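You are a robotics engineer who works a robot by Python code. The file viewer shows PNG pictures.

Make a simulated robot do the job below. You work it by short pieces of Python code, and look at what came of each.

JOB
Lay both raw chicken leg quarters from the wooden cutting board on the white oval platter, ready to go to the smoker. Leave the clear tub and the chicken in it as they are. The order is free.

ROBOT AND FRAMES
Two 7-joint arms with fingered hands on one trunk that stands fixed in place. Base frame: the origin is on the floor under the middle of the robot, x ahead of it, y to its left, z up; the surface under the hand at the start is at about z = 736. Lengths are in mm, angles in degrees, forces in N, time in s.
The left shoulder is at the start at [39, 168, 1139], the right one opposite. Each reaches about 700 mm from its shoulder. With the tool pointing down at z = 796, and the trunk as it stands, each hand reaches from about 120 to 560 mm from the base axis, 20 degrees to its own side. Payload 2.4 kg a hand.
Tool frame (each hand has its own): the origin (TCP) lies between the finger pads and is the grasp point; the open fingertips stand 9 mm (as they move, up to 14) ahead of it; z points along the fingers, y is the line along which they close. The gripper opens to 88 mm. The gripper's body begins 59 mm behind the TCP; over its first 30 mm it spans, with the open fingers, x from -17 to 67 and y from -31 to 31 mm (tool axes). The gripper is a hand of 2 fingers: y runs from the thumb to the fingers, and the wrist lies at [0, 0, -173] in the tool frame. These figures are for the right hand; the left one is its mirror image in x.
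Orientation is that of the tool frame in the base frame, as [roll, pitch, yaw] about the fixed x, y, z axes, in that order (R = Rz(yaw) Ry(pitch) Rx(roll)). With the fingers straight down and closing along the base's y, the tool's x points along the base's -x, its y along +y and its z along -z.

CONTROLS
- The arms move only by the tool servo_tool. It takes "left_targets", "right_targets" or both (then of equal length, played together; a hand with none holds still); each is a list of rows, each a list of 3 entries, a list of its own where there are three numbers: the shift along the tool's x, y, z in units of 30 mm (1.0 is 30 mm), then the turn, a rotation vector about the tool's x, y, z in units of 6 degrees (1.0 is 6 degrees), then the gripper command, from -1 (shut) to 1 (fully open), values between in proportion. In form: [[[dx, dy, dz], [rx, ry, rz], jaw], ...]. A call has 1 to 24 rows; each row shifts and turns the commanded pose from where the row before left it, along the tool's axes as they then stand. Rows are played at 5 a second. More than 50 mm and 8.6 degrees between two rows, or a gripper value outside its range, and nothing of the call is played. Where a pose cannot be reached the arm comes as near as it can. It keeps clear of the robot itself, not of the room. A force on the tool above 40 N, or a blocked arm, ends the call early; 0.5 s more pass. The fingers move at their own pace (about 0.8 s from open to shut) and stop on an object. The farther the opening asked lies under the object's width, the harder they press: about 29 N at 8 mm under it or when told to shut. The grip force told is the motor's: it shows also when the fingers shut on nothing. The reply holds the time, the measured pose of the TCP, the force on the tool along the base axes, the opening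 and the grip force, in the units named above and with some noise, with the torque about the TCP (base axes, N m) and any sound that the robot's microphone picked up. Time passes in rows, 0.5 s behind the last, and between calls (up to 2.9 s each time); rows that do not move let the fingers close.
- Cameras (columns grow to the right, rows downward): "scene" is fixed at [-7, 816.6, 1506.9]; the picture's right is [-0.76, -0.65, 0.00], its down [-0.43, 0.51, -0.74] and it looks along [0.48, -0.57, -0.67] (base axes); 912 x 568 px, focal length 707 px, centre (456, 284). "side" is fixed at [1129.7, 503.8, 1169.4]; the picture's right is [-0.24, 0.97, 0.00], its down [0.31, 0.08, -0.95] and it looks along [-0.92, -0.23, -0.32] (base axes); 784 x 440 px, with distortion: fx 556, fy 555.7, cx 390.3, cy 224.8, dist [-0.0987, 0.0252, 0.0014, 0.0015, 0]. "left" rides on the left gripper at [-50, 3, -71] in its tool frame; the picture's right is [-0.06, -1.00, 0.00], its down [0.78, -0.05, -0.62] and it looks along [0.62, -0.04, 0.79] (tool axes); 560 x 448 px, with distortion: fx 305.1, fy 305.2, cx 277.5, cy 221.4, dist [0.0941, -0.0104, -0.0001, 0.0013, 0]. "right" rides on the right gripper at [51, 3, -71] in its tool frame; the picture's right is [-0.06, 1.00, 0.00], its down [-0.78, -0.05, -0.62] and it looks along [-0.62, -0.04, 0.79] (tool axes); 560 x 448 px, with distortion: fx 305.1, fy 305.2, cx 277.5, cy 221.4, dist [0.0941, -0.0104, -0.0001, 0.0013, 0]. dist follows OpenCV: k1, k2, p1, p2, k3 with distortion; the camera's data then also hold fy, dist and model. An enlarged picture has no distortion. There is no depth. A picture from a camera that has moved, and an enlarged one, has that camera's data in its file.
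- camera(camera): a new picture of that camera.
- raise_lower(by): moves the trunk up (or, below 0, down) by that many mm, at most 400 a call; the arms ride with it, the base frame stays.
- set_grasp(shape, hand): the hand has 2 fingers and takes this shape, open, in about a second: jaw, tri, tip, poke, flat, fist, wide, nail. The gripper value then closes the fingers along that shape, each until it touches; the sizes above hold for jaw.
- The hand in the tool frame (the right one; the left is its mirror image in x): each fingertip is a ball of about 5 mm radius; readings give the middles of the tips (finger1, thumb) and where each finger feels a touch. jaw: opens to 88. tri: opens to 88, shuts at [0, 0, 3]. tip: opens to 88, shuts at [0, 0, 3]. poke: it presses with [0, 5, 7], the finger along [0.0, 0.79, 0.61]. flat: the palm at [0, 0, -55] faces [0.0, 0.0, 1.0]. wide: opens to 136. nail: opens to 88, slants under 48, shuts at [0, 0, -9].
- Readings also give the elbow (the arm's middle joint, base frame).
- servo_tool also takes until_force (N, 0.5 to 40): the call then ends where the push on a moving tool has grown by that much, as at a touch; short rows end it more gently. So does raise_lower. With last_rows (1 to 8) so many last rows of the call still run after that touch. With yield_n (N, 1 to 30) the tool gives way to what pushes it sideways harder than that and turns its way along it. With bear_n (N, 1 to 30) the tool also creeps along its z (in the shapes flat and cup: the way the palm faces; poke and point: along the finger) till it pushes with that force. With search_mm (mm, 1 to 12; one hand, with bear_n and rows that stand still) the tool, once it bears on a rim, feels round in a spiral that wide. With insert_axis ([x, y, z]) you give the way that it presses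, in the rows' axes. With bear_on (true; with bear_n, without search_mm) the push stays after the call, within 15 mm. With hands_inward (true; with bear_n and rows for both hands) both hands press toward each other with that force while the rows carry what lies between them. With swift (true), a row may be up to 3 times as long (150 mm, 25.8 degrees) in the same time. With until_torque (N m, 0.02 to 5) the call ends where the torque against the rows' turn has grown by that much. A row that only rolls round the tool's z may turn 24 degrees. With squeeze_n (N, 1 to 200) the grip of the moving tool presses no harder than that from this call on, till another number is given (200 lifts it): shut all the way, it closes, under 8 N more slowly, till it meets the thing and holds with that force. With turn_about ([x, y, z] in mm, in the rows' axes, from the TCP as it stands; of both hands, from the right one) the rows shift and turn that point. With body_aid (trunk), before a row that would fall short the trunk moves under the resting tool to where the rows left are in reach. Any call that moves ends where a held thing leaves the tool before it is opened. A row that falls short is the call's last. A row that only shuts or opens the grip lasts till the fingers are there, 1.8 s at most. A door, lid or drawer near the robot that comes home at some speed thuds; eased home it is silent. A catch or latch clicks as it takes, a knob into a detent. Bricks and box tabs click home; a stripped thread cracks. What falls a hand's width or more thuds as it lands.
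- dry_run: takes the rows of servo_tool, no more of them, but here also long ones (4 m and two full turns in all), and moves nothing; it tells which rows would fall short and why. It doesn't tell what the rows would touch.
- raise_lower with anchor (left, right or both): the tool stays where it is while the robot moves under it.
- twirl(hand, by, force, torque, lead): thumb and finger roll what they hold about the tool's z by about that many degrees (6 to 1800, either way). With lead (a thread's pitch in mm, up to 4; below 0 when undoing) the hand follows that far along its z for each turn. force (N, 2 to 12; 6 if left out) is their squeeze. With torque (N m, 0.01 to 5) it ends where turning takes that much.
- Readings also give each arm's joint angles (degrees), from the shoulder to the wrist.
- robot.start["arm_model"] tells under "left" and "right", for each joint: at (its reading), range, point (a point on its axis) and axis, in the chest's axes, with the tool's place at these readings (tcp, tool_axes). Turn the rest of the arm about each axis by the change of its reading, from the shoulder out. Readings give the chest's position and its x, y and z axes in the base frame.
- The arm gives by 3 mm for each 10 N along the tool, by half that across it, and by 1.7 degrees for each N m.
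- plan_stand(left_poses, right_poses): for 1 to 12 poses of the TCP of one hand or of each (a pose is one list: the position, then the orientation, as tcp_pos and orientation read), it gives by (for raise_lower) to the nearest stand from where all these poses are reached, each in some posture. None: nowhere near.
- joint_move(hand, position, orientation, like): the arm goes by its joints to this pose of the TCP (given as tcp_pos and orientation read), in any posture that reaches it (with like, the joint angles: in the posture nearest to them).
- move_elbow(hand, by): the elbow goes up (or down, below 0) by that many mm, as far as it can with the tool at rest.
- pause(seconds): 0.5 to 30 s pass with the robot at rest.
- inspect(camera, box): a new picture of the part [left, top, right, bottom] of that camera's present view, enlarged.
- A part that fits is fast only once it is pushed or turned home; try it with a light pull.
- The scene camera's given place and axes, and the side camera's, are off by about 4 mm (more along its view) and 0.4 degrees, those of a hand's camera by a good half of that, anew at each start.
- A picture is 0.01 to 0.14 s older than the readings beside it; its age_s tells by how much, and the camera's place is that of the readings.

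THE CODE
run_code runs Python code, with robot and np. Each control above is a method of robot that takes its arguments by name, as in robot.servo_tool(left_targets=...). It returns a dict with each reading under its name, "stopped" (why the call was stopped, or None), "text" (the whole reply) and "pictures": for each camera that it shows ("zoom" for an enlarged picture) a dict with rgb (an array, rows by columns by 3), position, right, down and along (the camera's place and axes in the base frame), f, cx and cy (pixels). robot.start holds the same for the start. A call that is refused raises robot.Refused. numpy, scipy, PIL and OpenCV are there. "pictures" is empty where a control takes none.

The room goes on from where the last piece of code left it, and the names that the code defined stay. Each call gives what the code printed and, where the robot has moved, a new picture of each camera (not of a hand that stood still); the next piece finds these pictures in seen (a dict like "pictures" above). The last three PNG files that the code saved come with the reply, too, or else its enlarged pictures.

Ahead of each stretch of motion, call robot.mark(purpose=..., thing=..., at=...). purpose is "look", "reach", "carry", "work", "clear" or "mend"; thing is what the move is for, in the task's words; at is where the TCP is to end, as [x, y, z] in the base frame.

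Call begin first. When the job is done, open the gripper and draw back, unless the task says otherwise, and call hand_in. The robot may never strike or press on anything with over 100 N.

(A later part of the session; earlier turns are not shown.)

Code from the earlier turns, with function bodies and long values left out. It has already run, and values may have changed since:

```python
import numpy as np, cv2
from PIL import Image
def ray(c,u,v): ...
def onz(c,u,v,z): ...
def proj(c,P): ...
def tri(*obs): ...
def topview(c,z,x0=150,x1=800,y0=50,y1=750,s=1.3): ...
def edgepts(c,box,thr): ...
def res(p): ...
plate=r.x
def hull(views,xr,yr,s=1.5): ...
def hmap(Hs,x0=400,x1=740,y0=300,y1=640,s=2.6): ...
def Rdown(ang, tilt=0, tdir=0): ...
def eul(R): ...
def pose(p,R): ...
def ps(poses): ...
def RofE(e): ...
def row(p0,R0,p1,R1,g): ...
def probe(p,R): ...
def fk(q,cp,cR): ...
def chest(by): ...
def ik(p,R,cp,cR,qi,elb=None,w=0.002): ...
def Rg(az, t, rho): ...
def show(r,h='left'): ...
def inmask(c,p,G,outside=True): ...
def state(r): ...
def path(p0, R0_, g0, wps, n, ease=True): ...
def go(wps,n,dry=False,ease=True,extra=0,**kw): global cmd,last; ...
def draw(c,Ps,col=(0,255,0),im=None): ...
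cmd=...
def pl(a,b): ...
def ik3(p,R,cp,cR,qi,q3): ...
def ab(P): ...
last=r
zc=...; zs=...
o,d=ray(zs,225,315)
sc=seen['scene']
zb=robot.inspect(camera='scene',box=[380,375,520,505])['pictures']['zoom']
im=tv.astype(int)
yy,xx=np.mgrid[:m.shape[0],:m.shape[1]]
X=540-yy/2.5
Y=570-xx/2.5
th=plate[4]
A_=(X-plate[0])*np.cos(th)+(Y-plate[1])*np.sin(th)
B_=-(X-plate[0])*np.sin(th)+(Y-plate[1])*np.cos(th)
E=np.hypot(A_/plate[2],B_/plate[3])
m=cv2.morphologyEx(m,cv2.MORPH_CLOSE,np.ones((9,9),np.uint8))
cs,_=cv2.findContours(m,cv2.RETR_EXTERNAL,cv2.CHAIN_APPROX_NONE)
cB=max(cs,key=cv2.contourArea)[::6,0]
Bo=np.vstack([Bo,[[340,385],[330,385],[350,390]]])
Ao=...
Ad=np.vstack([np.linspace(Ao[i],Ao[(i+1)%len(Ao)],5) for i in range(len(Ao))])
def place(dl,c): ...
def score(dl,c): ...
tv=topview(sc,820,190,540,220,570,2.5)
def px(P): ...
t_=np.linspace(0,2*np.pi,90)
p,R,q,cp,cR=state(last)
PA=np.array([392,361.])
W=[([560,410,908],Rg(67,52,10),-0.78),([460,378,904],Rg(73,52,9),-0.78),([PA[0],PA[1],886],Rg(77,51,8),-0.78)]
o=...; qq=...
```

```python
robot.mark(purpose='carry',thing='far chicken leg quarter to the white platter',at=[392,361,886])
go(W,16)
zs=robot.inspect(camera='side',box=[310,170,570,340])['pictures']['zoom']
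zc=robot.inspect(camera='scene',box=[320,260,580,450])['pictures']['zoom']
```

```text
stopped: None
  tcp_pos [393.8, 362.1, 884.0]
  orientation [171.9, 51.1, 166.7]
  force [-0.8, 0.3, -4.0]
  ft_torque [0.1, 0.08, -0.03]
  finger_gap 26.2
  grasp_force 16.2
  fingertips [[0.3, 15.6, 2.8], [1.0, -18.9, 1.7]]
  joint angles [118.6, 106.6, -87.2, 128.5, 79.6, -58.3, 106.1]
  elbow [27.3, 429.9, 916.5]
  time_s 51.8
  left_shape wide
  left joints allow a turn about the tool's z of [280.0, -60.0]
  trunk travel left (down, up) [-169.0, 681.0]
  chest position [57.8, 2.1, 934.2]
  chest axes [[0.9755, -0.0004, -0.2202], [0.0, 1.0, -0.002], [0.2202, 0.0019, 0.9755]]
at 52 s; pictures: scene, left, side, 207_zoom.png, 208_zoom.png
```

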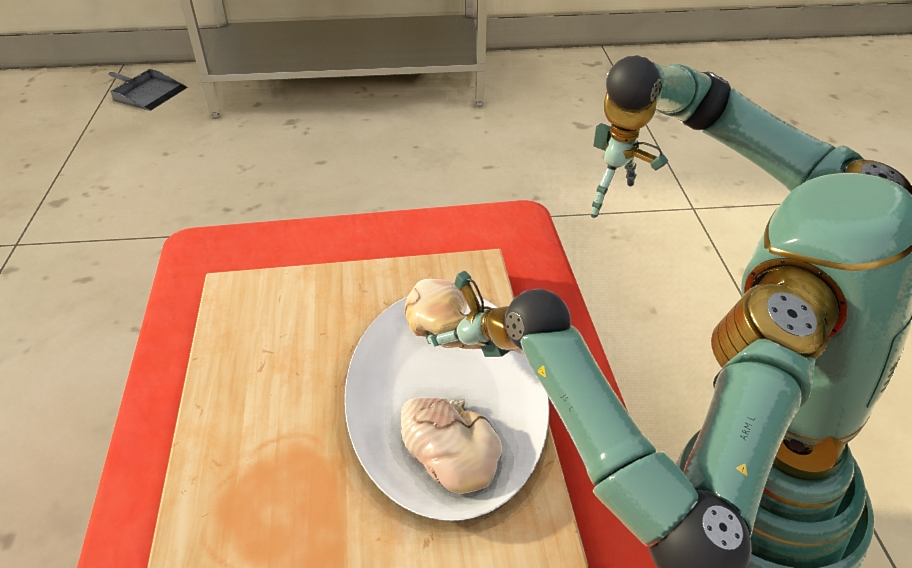

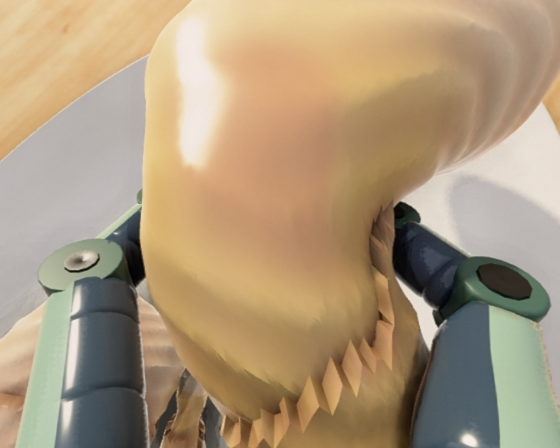

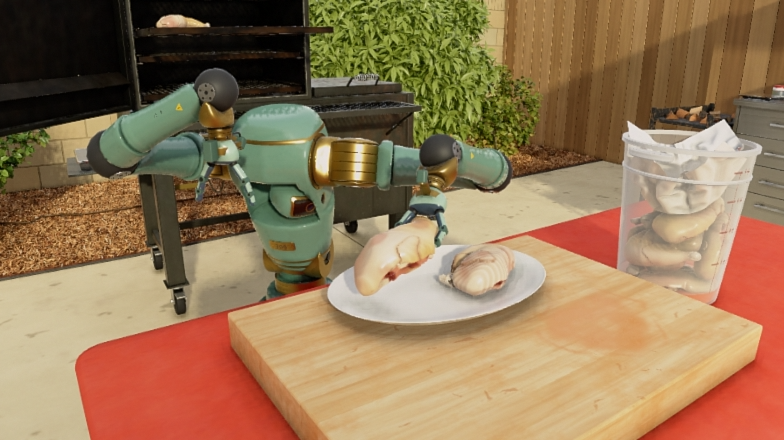

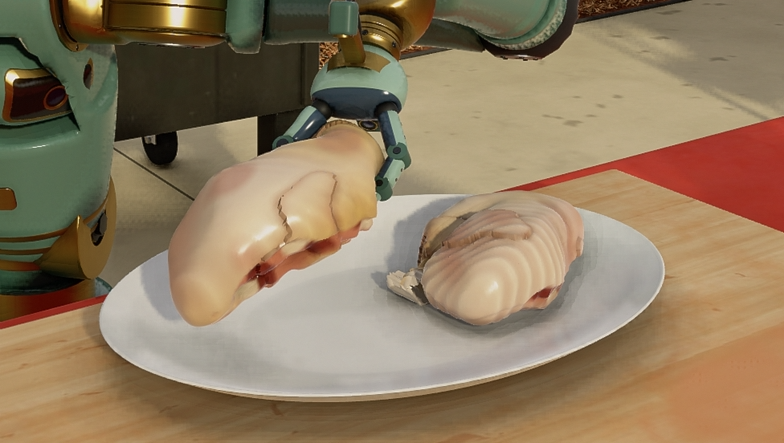

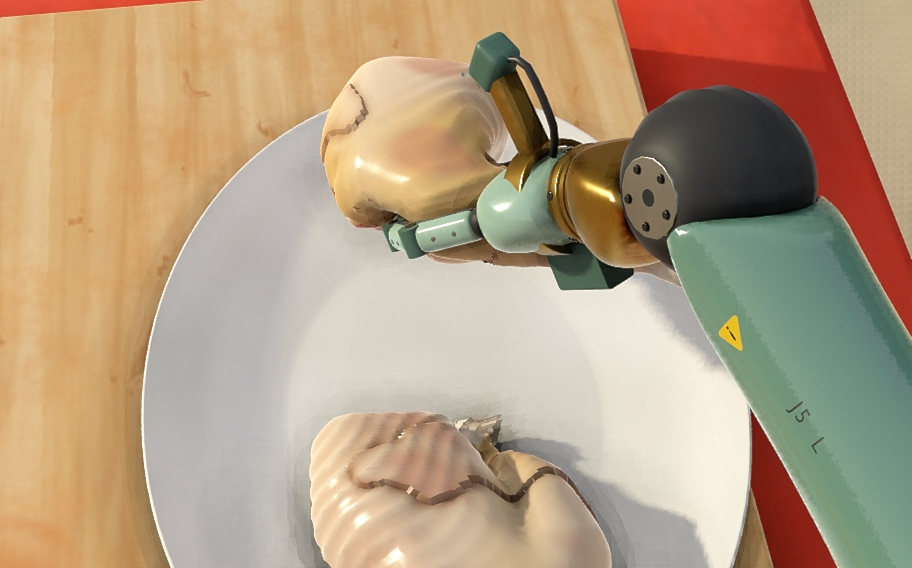

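```python
print('flap',tri((zs,282,197),(zc,353,85)))
o,d=ray(zs,205,325)
for x in (460,480,500):
    P=o+d*(x-o[0])/d[0];print(P.round(),ab(P))
print('knuckle',[(onz(zc,680,275,z).round(),ab(onz(zc,680,275,z))) for z in (880,900)])
PA2=np.array([391,363,823.])
W=[([392,362,856],Rg(77,50,8),-0.78),(PA2,Rg(77,48,8),-0.78)]
t=go(W,10,dry=True);print(t)
if t.startswith('every'):
    robot.mark(purpose='carry',thing='far chicken leg quarter onto the white platter',at=list(map(float,PA2)))
    go(W,10,until_force=4.5)
    zs=robot.inspect(camera='side',box=[310,170,570,340])['pictures']['zoom']
    zc=robot.inspect(camera='scene',box=[320,260,580,450])['pictures']['zoom']
```

```text
flap (array([455.6, 347.1, 906. ]), [0.5, 0.5])
[460. 306. 831.] (130, 5, 0.733)
[480. 311. 841.] (140, 23, 0.809)
[500. 317. 851.] (150, 41, 0.906)
knuckle [(array([299., 326., 880.]), (2, -95, 0.768)), (array([290., 342., 900.]), (-16, -91, 0.741))]
every row is in reach
left fingertips at the last pose, as now bent (base frame): [[395.0, 378.0, 821.0], [390.0, 344.0, 818.0]]
stopped: None
  tcp_pos [390.7, 361.5, 822.8]
  orientation [172.4, 48.1, 166.8]
  force [-1.0, -0.3, -2.0]
  ft_torque [-0.04, 0.0, -0.04]
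  finger_gap 25.7
  grasp_force 16.5
  fingertips [[-0.1, 15.0, 2.3], [0.8, -18.4, 1.3]]
  joint angles [111.9, 108.2, -95.1, 129.9, 71.4, -49.2, 108.4]
  elbow [17.9, 432.7, 917.2]
  time_s 55.0
  left_shape wide
  left joints allow a turn about the tool's z of [280.0, -60.0]
  trunk travel left (down, up) [-162.0, 687.0]
  chest position [57.5, 2.1, 934.2]
  chest axes [[0.9755, -0.0004, -0.2199], [0.0, 1.0, -0.002], [0.2199, 0.002, 0.9755]]
at 55 s; pictures: scene, left, side, 212_zoom.png, 213_zoom.png
```

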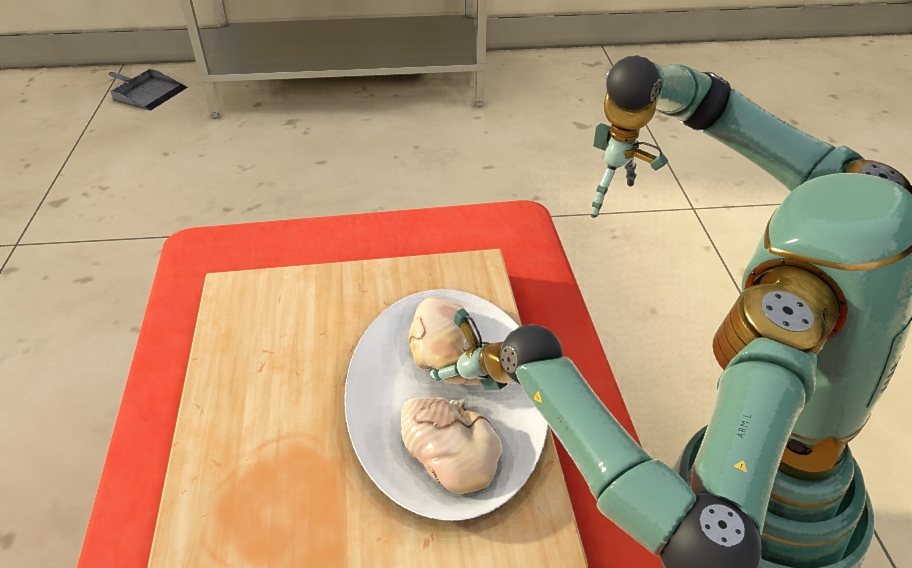

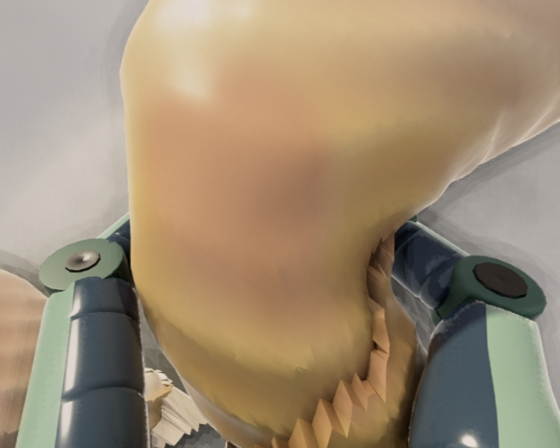

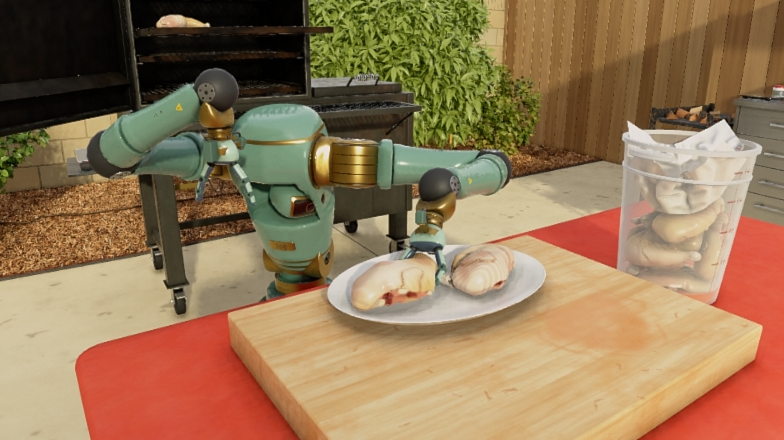

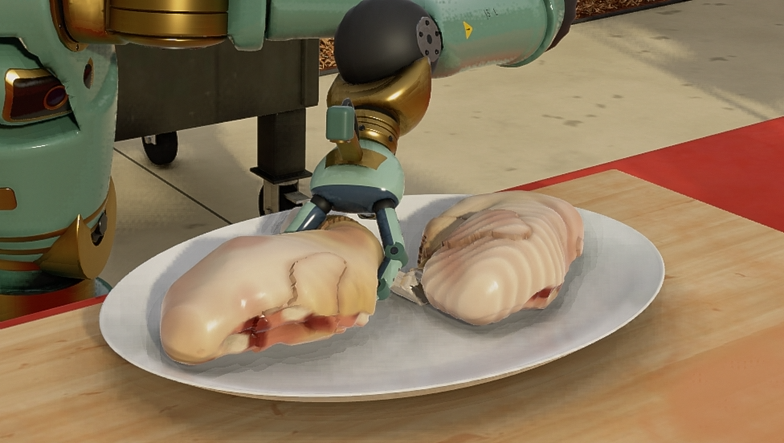

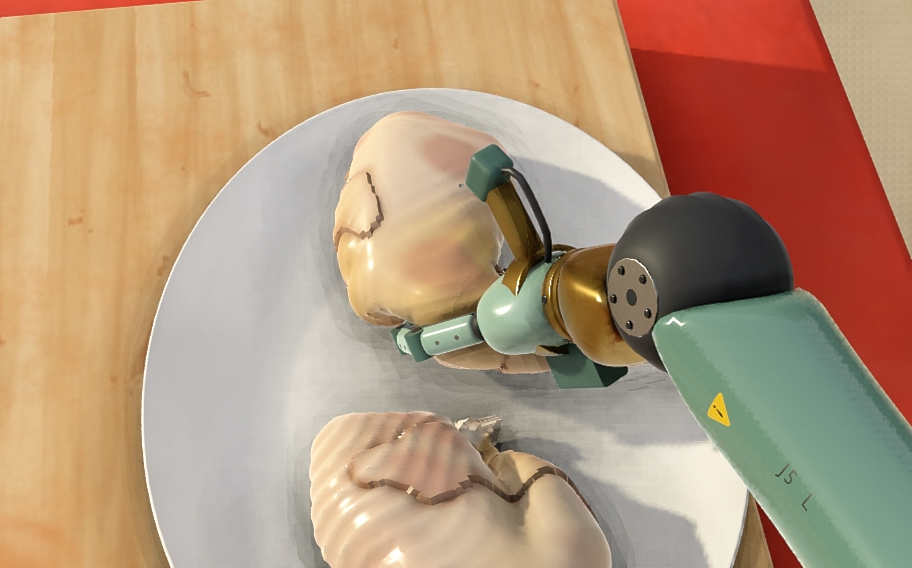

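```python
robot.mark(purpose='clear',thing='far chicken leg quarter on the white platter',at=[391,363,818])
cmd[2]=-0.66
go([([391,363,818.5],cmd[1],-0.35),([390,363,818.5],cmd[1],0.3)],7,ease=False)
zs=robot.inspect(camera='side',box=[310,170,570,340])['pictures']['zoom']
zc=robot.inspect(camera='scene',box=[320,260,580,450])['pictures']['zoom']
```

```text
stopped: None
  tcp_pos [390.2, 363.7, 816.3]
  orientation [172.3, 48.2, 166.9]
  force [-0.7, -0.7, -0.4]
  ft_torque [0.0, -0.03, 0.02]
  finger_gap 88.3
  grasp_force 0.1
  fingertips [[0.2, 50.4, 3.9], [-0.5, -50.7, 3.2]]
  joint angles [111.3, 108.4, -95.9, 129.7, 70.5, -47.9, 108.5]
  elbow [18.1, 432.1, 918.4]
  time_s 57.5
  left_shape wide
  left joints allow a turn about the tool's z of [290.0, -60.0]
  trunk travel left (down, up) [-162.0, 687.0]
  chest position [57.4, 1.8, 934.2]
  chest axes [[0.9756, -0.0004, -0.2198], [0.0, 1.0, -0.0017], [0.2198, 0.0016, 0.9756]]
at 58 s; pictures: scene, left, side, 216_zoom.png, 217_zoom.png
```

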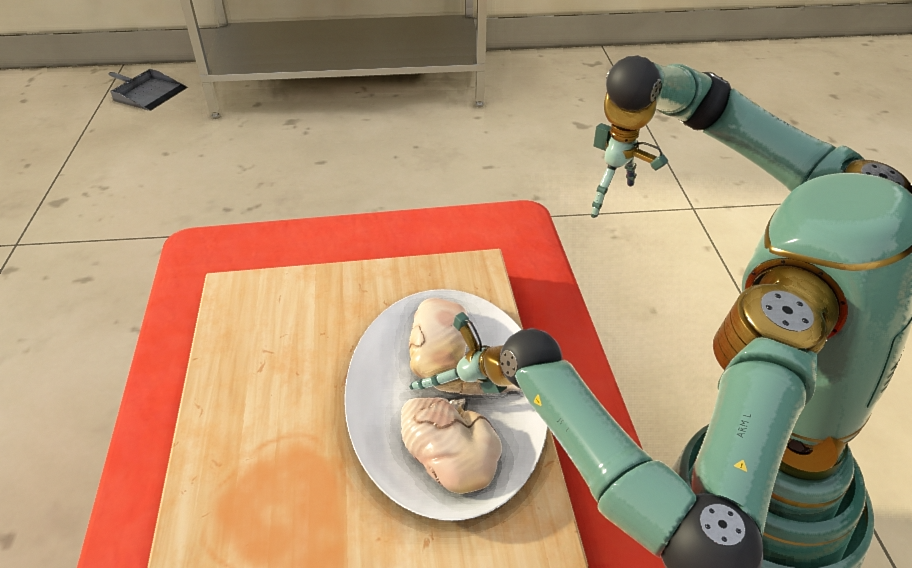

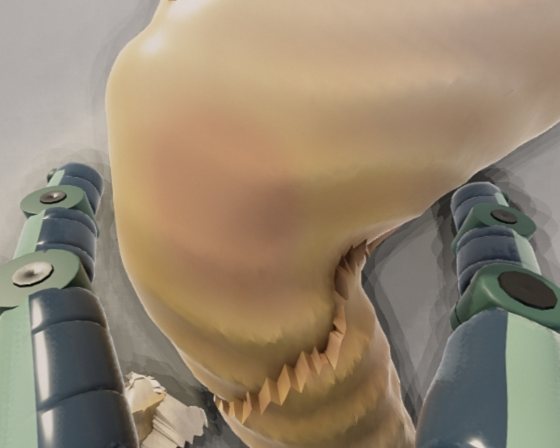

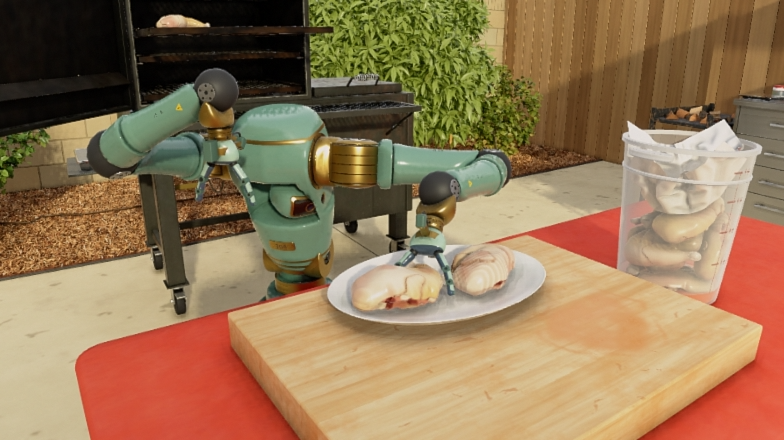

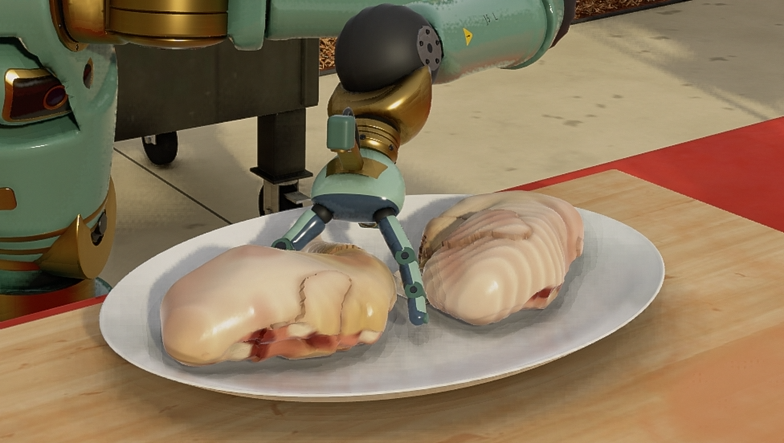

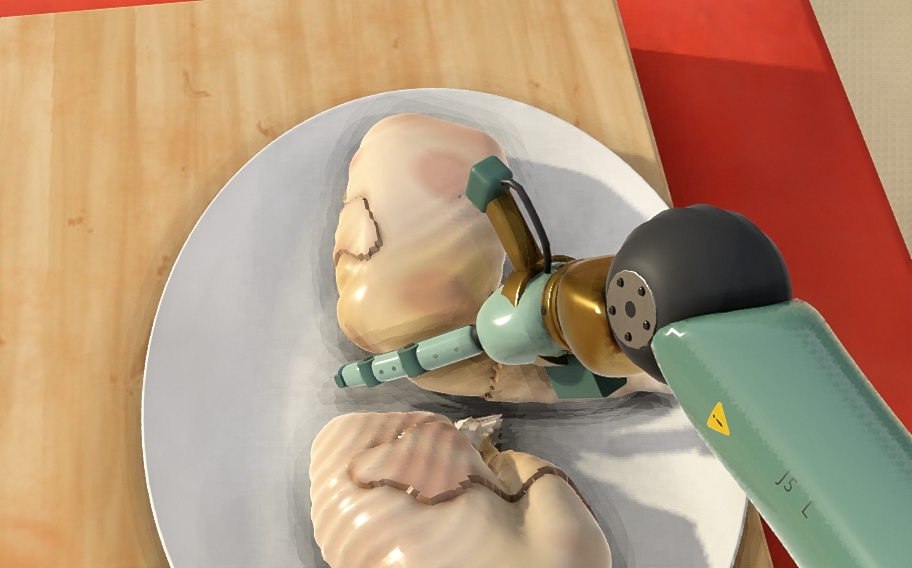

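```python
W=[([378,363,852],Rg(77,48,8),0.35),([365,366,910],Rg(78,48,6),0.7),([350,375,990],Rg(80,46,3),1.0)]
t=go(W,10,dry=True);print(t)
if t.startswith('every'):
    robot.mark(purpose='clear',thing='both chicken leg quarters on the white platter',at=[350,375,990])
    go(W,10)
    zs=robot.inspect(camera='side',box=[310,200,570,350])['pictures']['zoom']
    zc=robot.inspect(camera='scene',box=[320,275,580,535])['pictures']['zoom']
    zt=robot.inspect(camera='side',box=[590,100,784,320])['pictures']['zoom']
```

```text
every row is in reach
left fingertips at the last pose, as now bent (base frame): [[359.0, 424.0, 988.0], [345.0, 324.0, 984.0]]
stopped: None
  tcp_pos [350.2, 376.8, 988.3]
  orientation [177.0, 46.0, 169.8]
  force [-0.1, 0.2, -0.2]
  ft_torque [0.0, 0.0, 0.02]
  finger_gap 135.8
  grasp_force 0.0
  fingertips [[-0.4, 73.5, -13.9], [0.0, -73.2, -13.8]]
  joint angles [119.8, 100.1, -61.6, 116.9, 98.6, -86.6, 100.6]
  elbow [47.2, 439.0, 937.6]
  time_s 60.1
  left_shape wide
  left joints allow a turn about the tool's z of [270.0, -70.0]
  trunk travel left (down, up) [-169.0, 681.0]
  chest position [57.3, 1.3, 937.1]
  chest axes [[0.9761, -0.0004, -0.2171], [0.0, 1.0, -0.0017], [0.2171, 0.0017, 0.9761]]
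at 60 s; pictures: scene, left, side, 221_zoom.png, 222_zoom.png, 223_zoom.png
```

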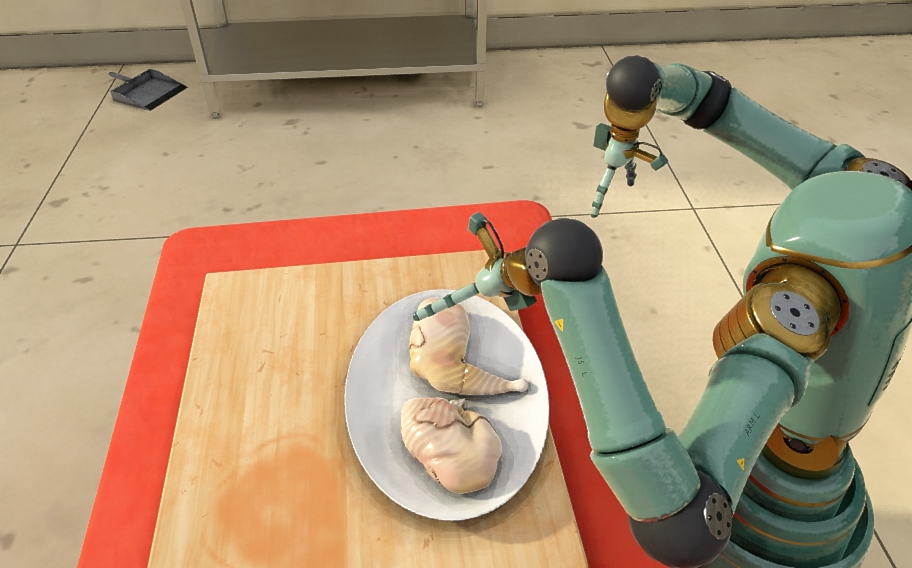

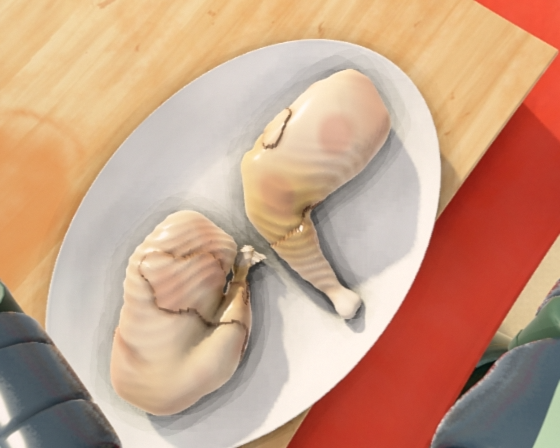

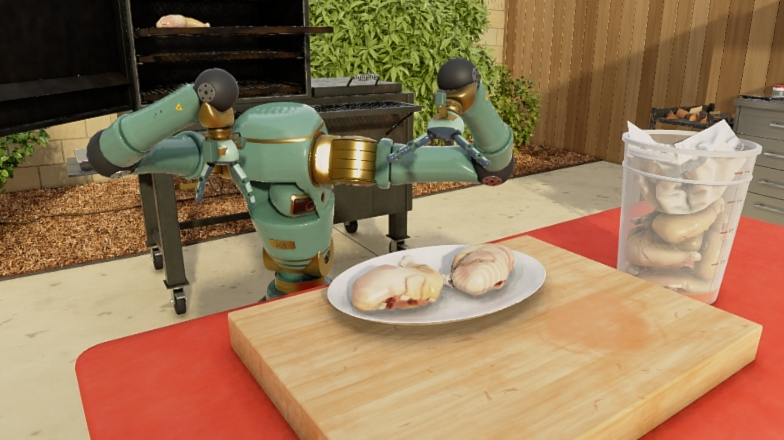

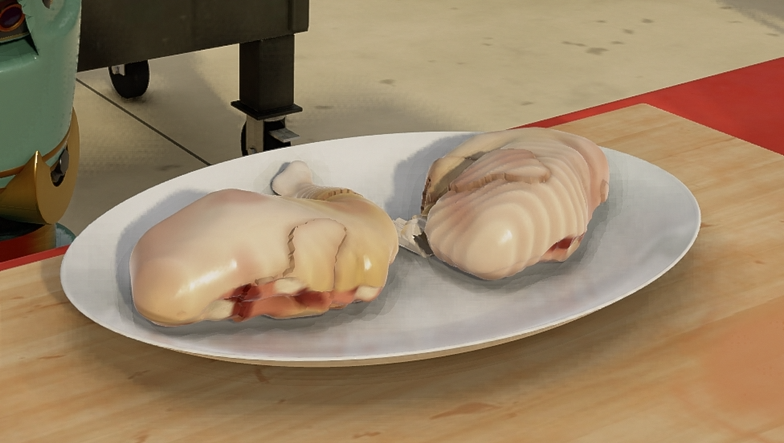

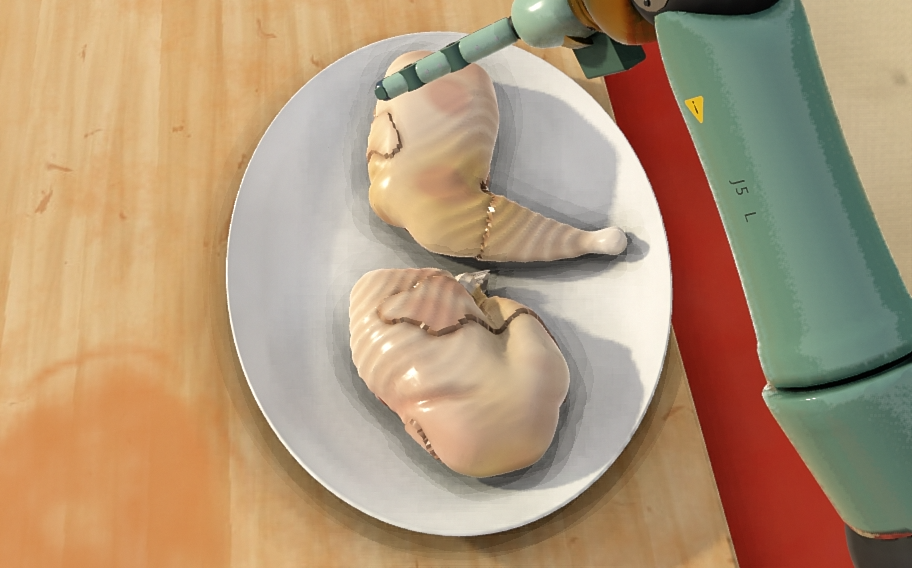

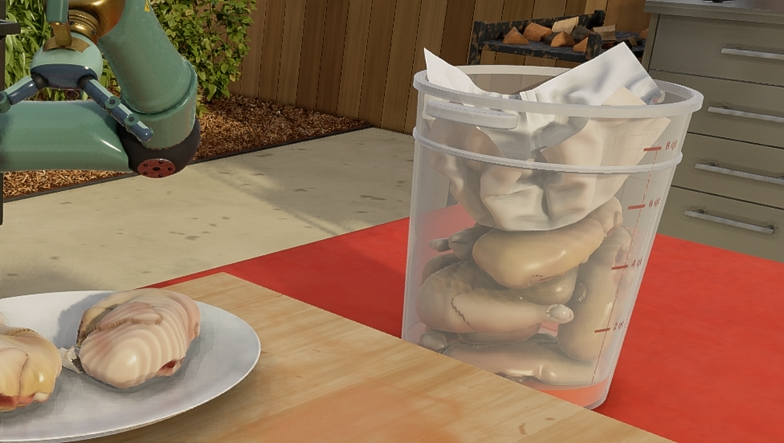

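Request:
hand_in()

```text
Handed in.
```

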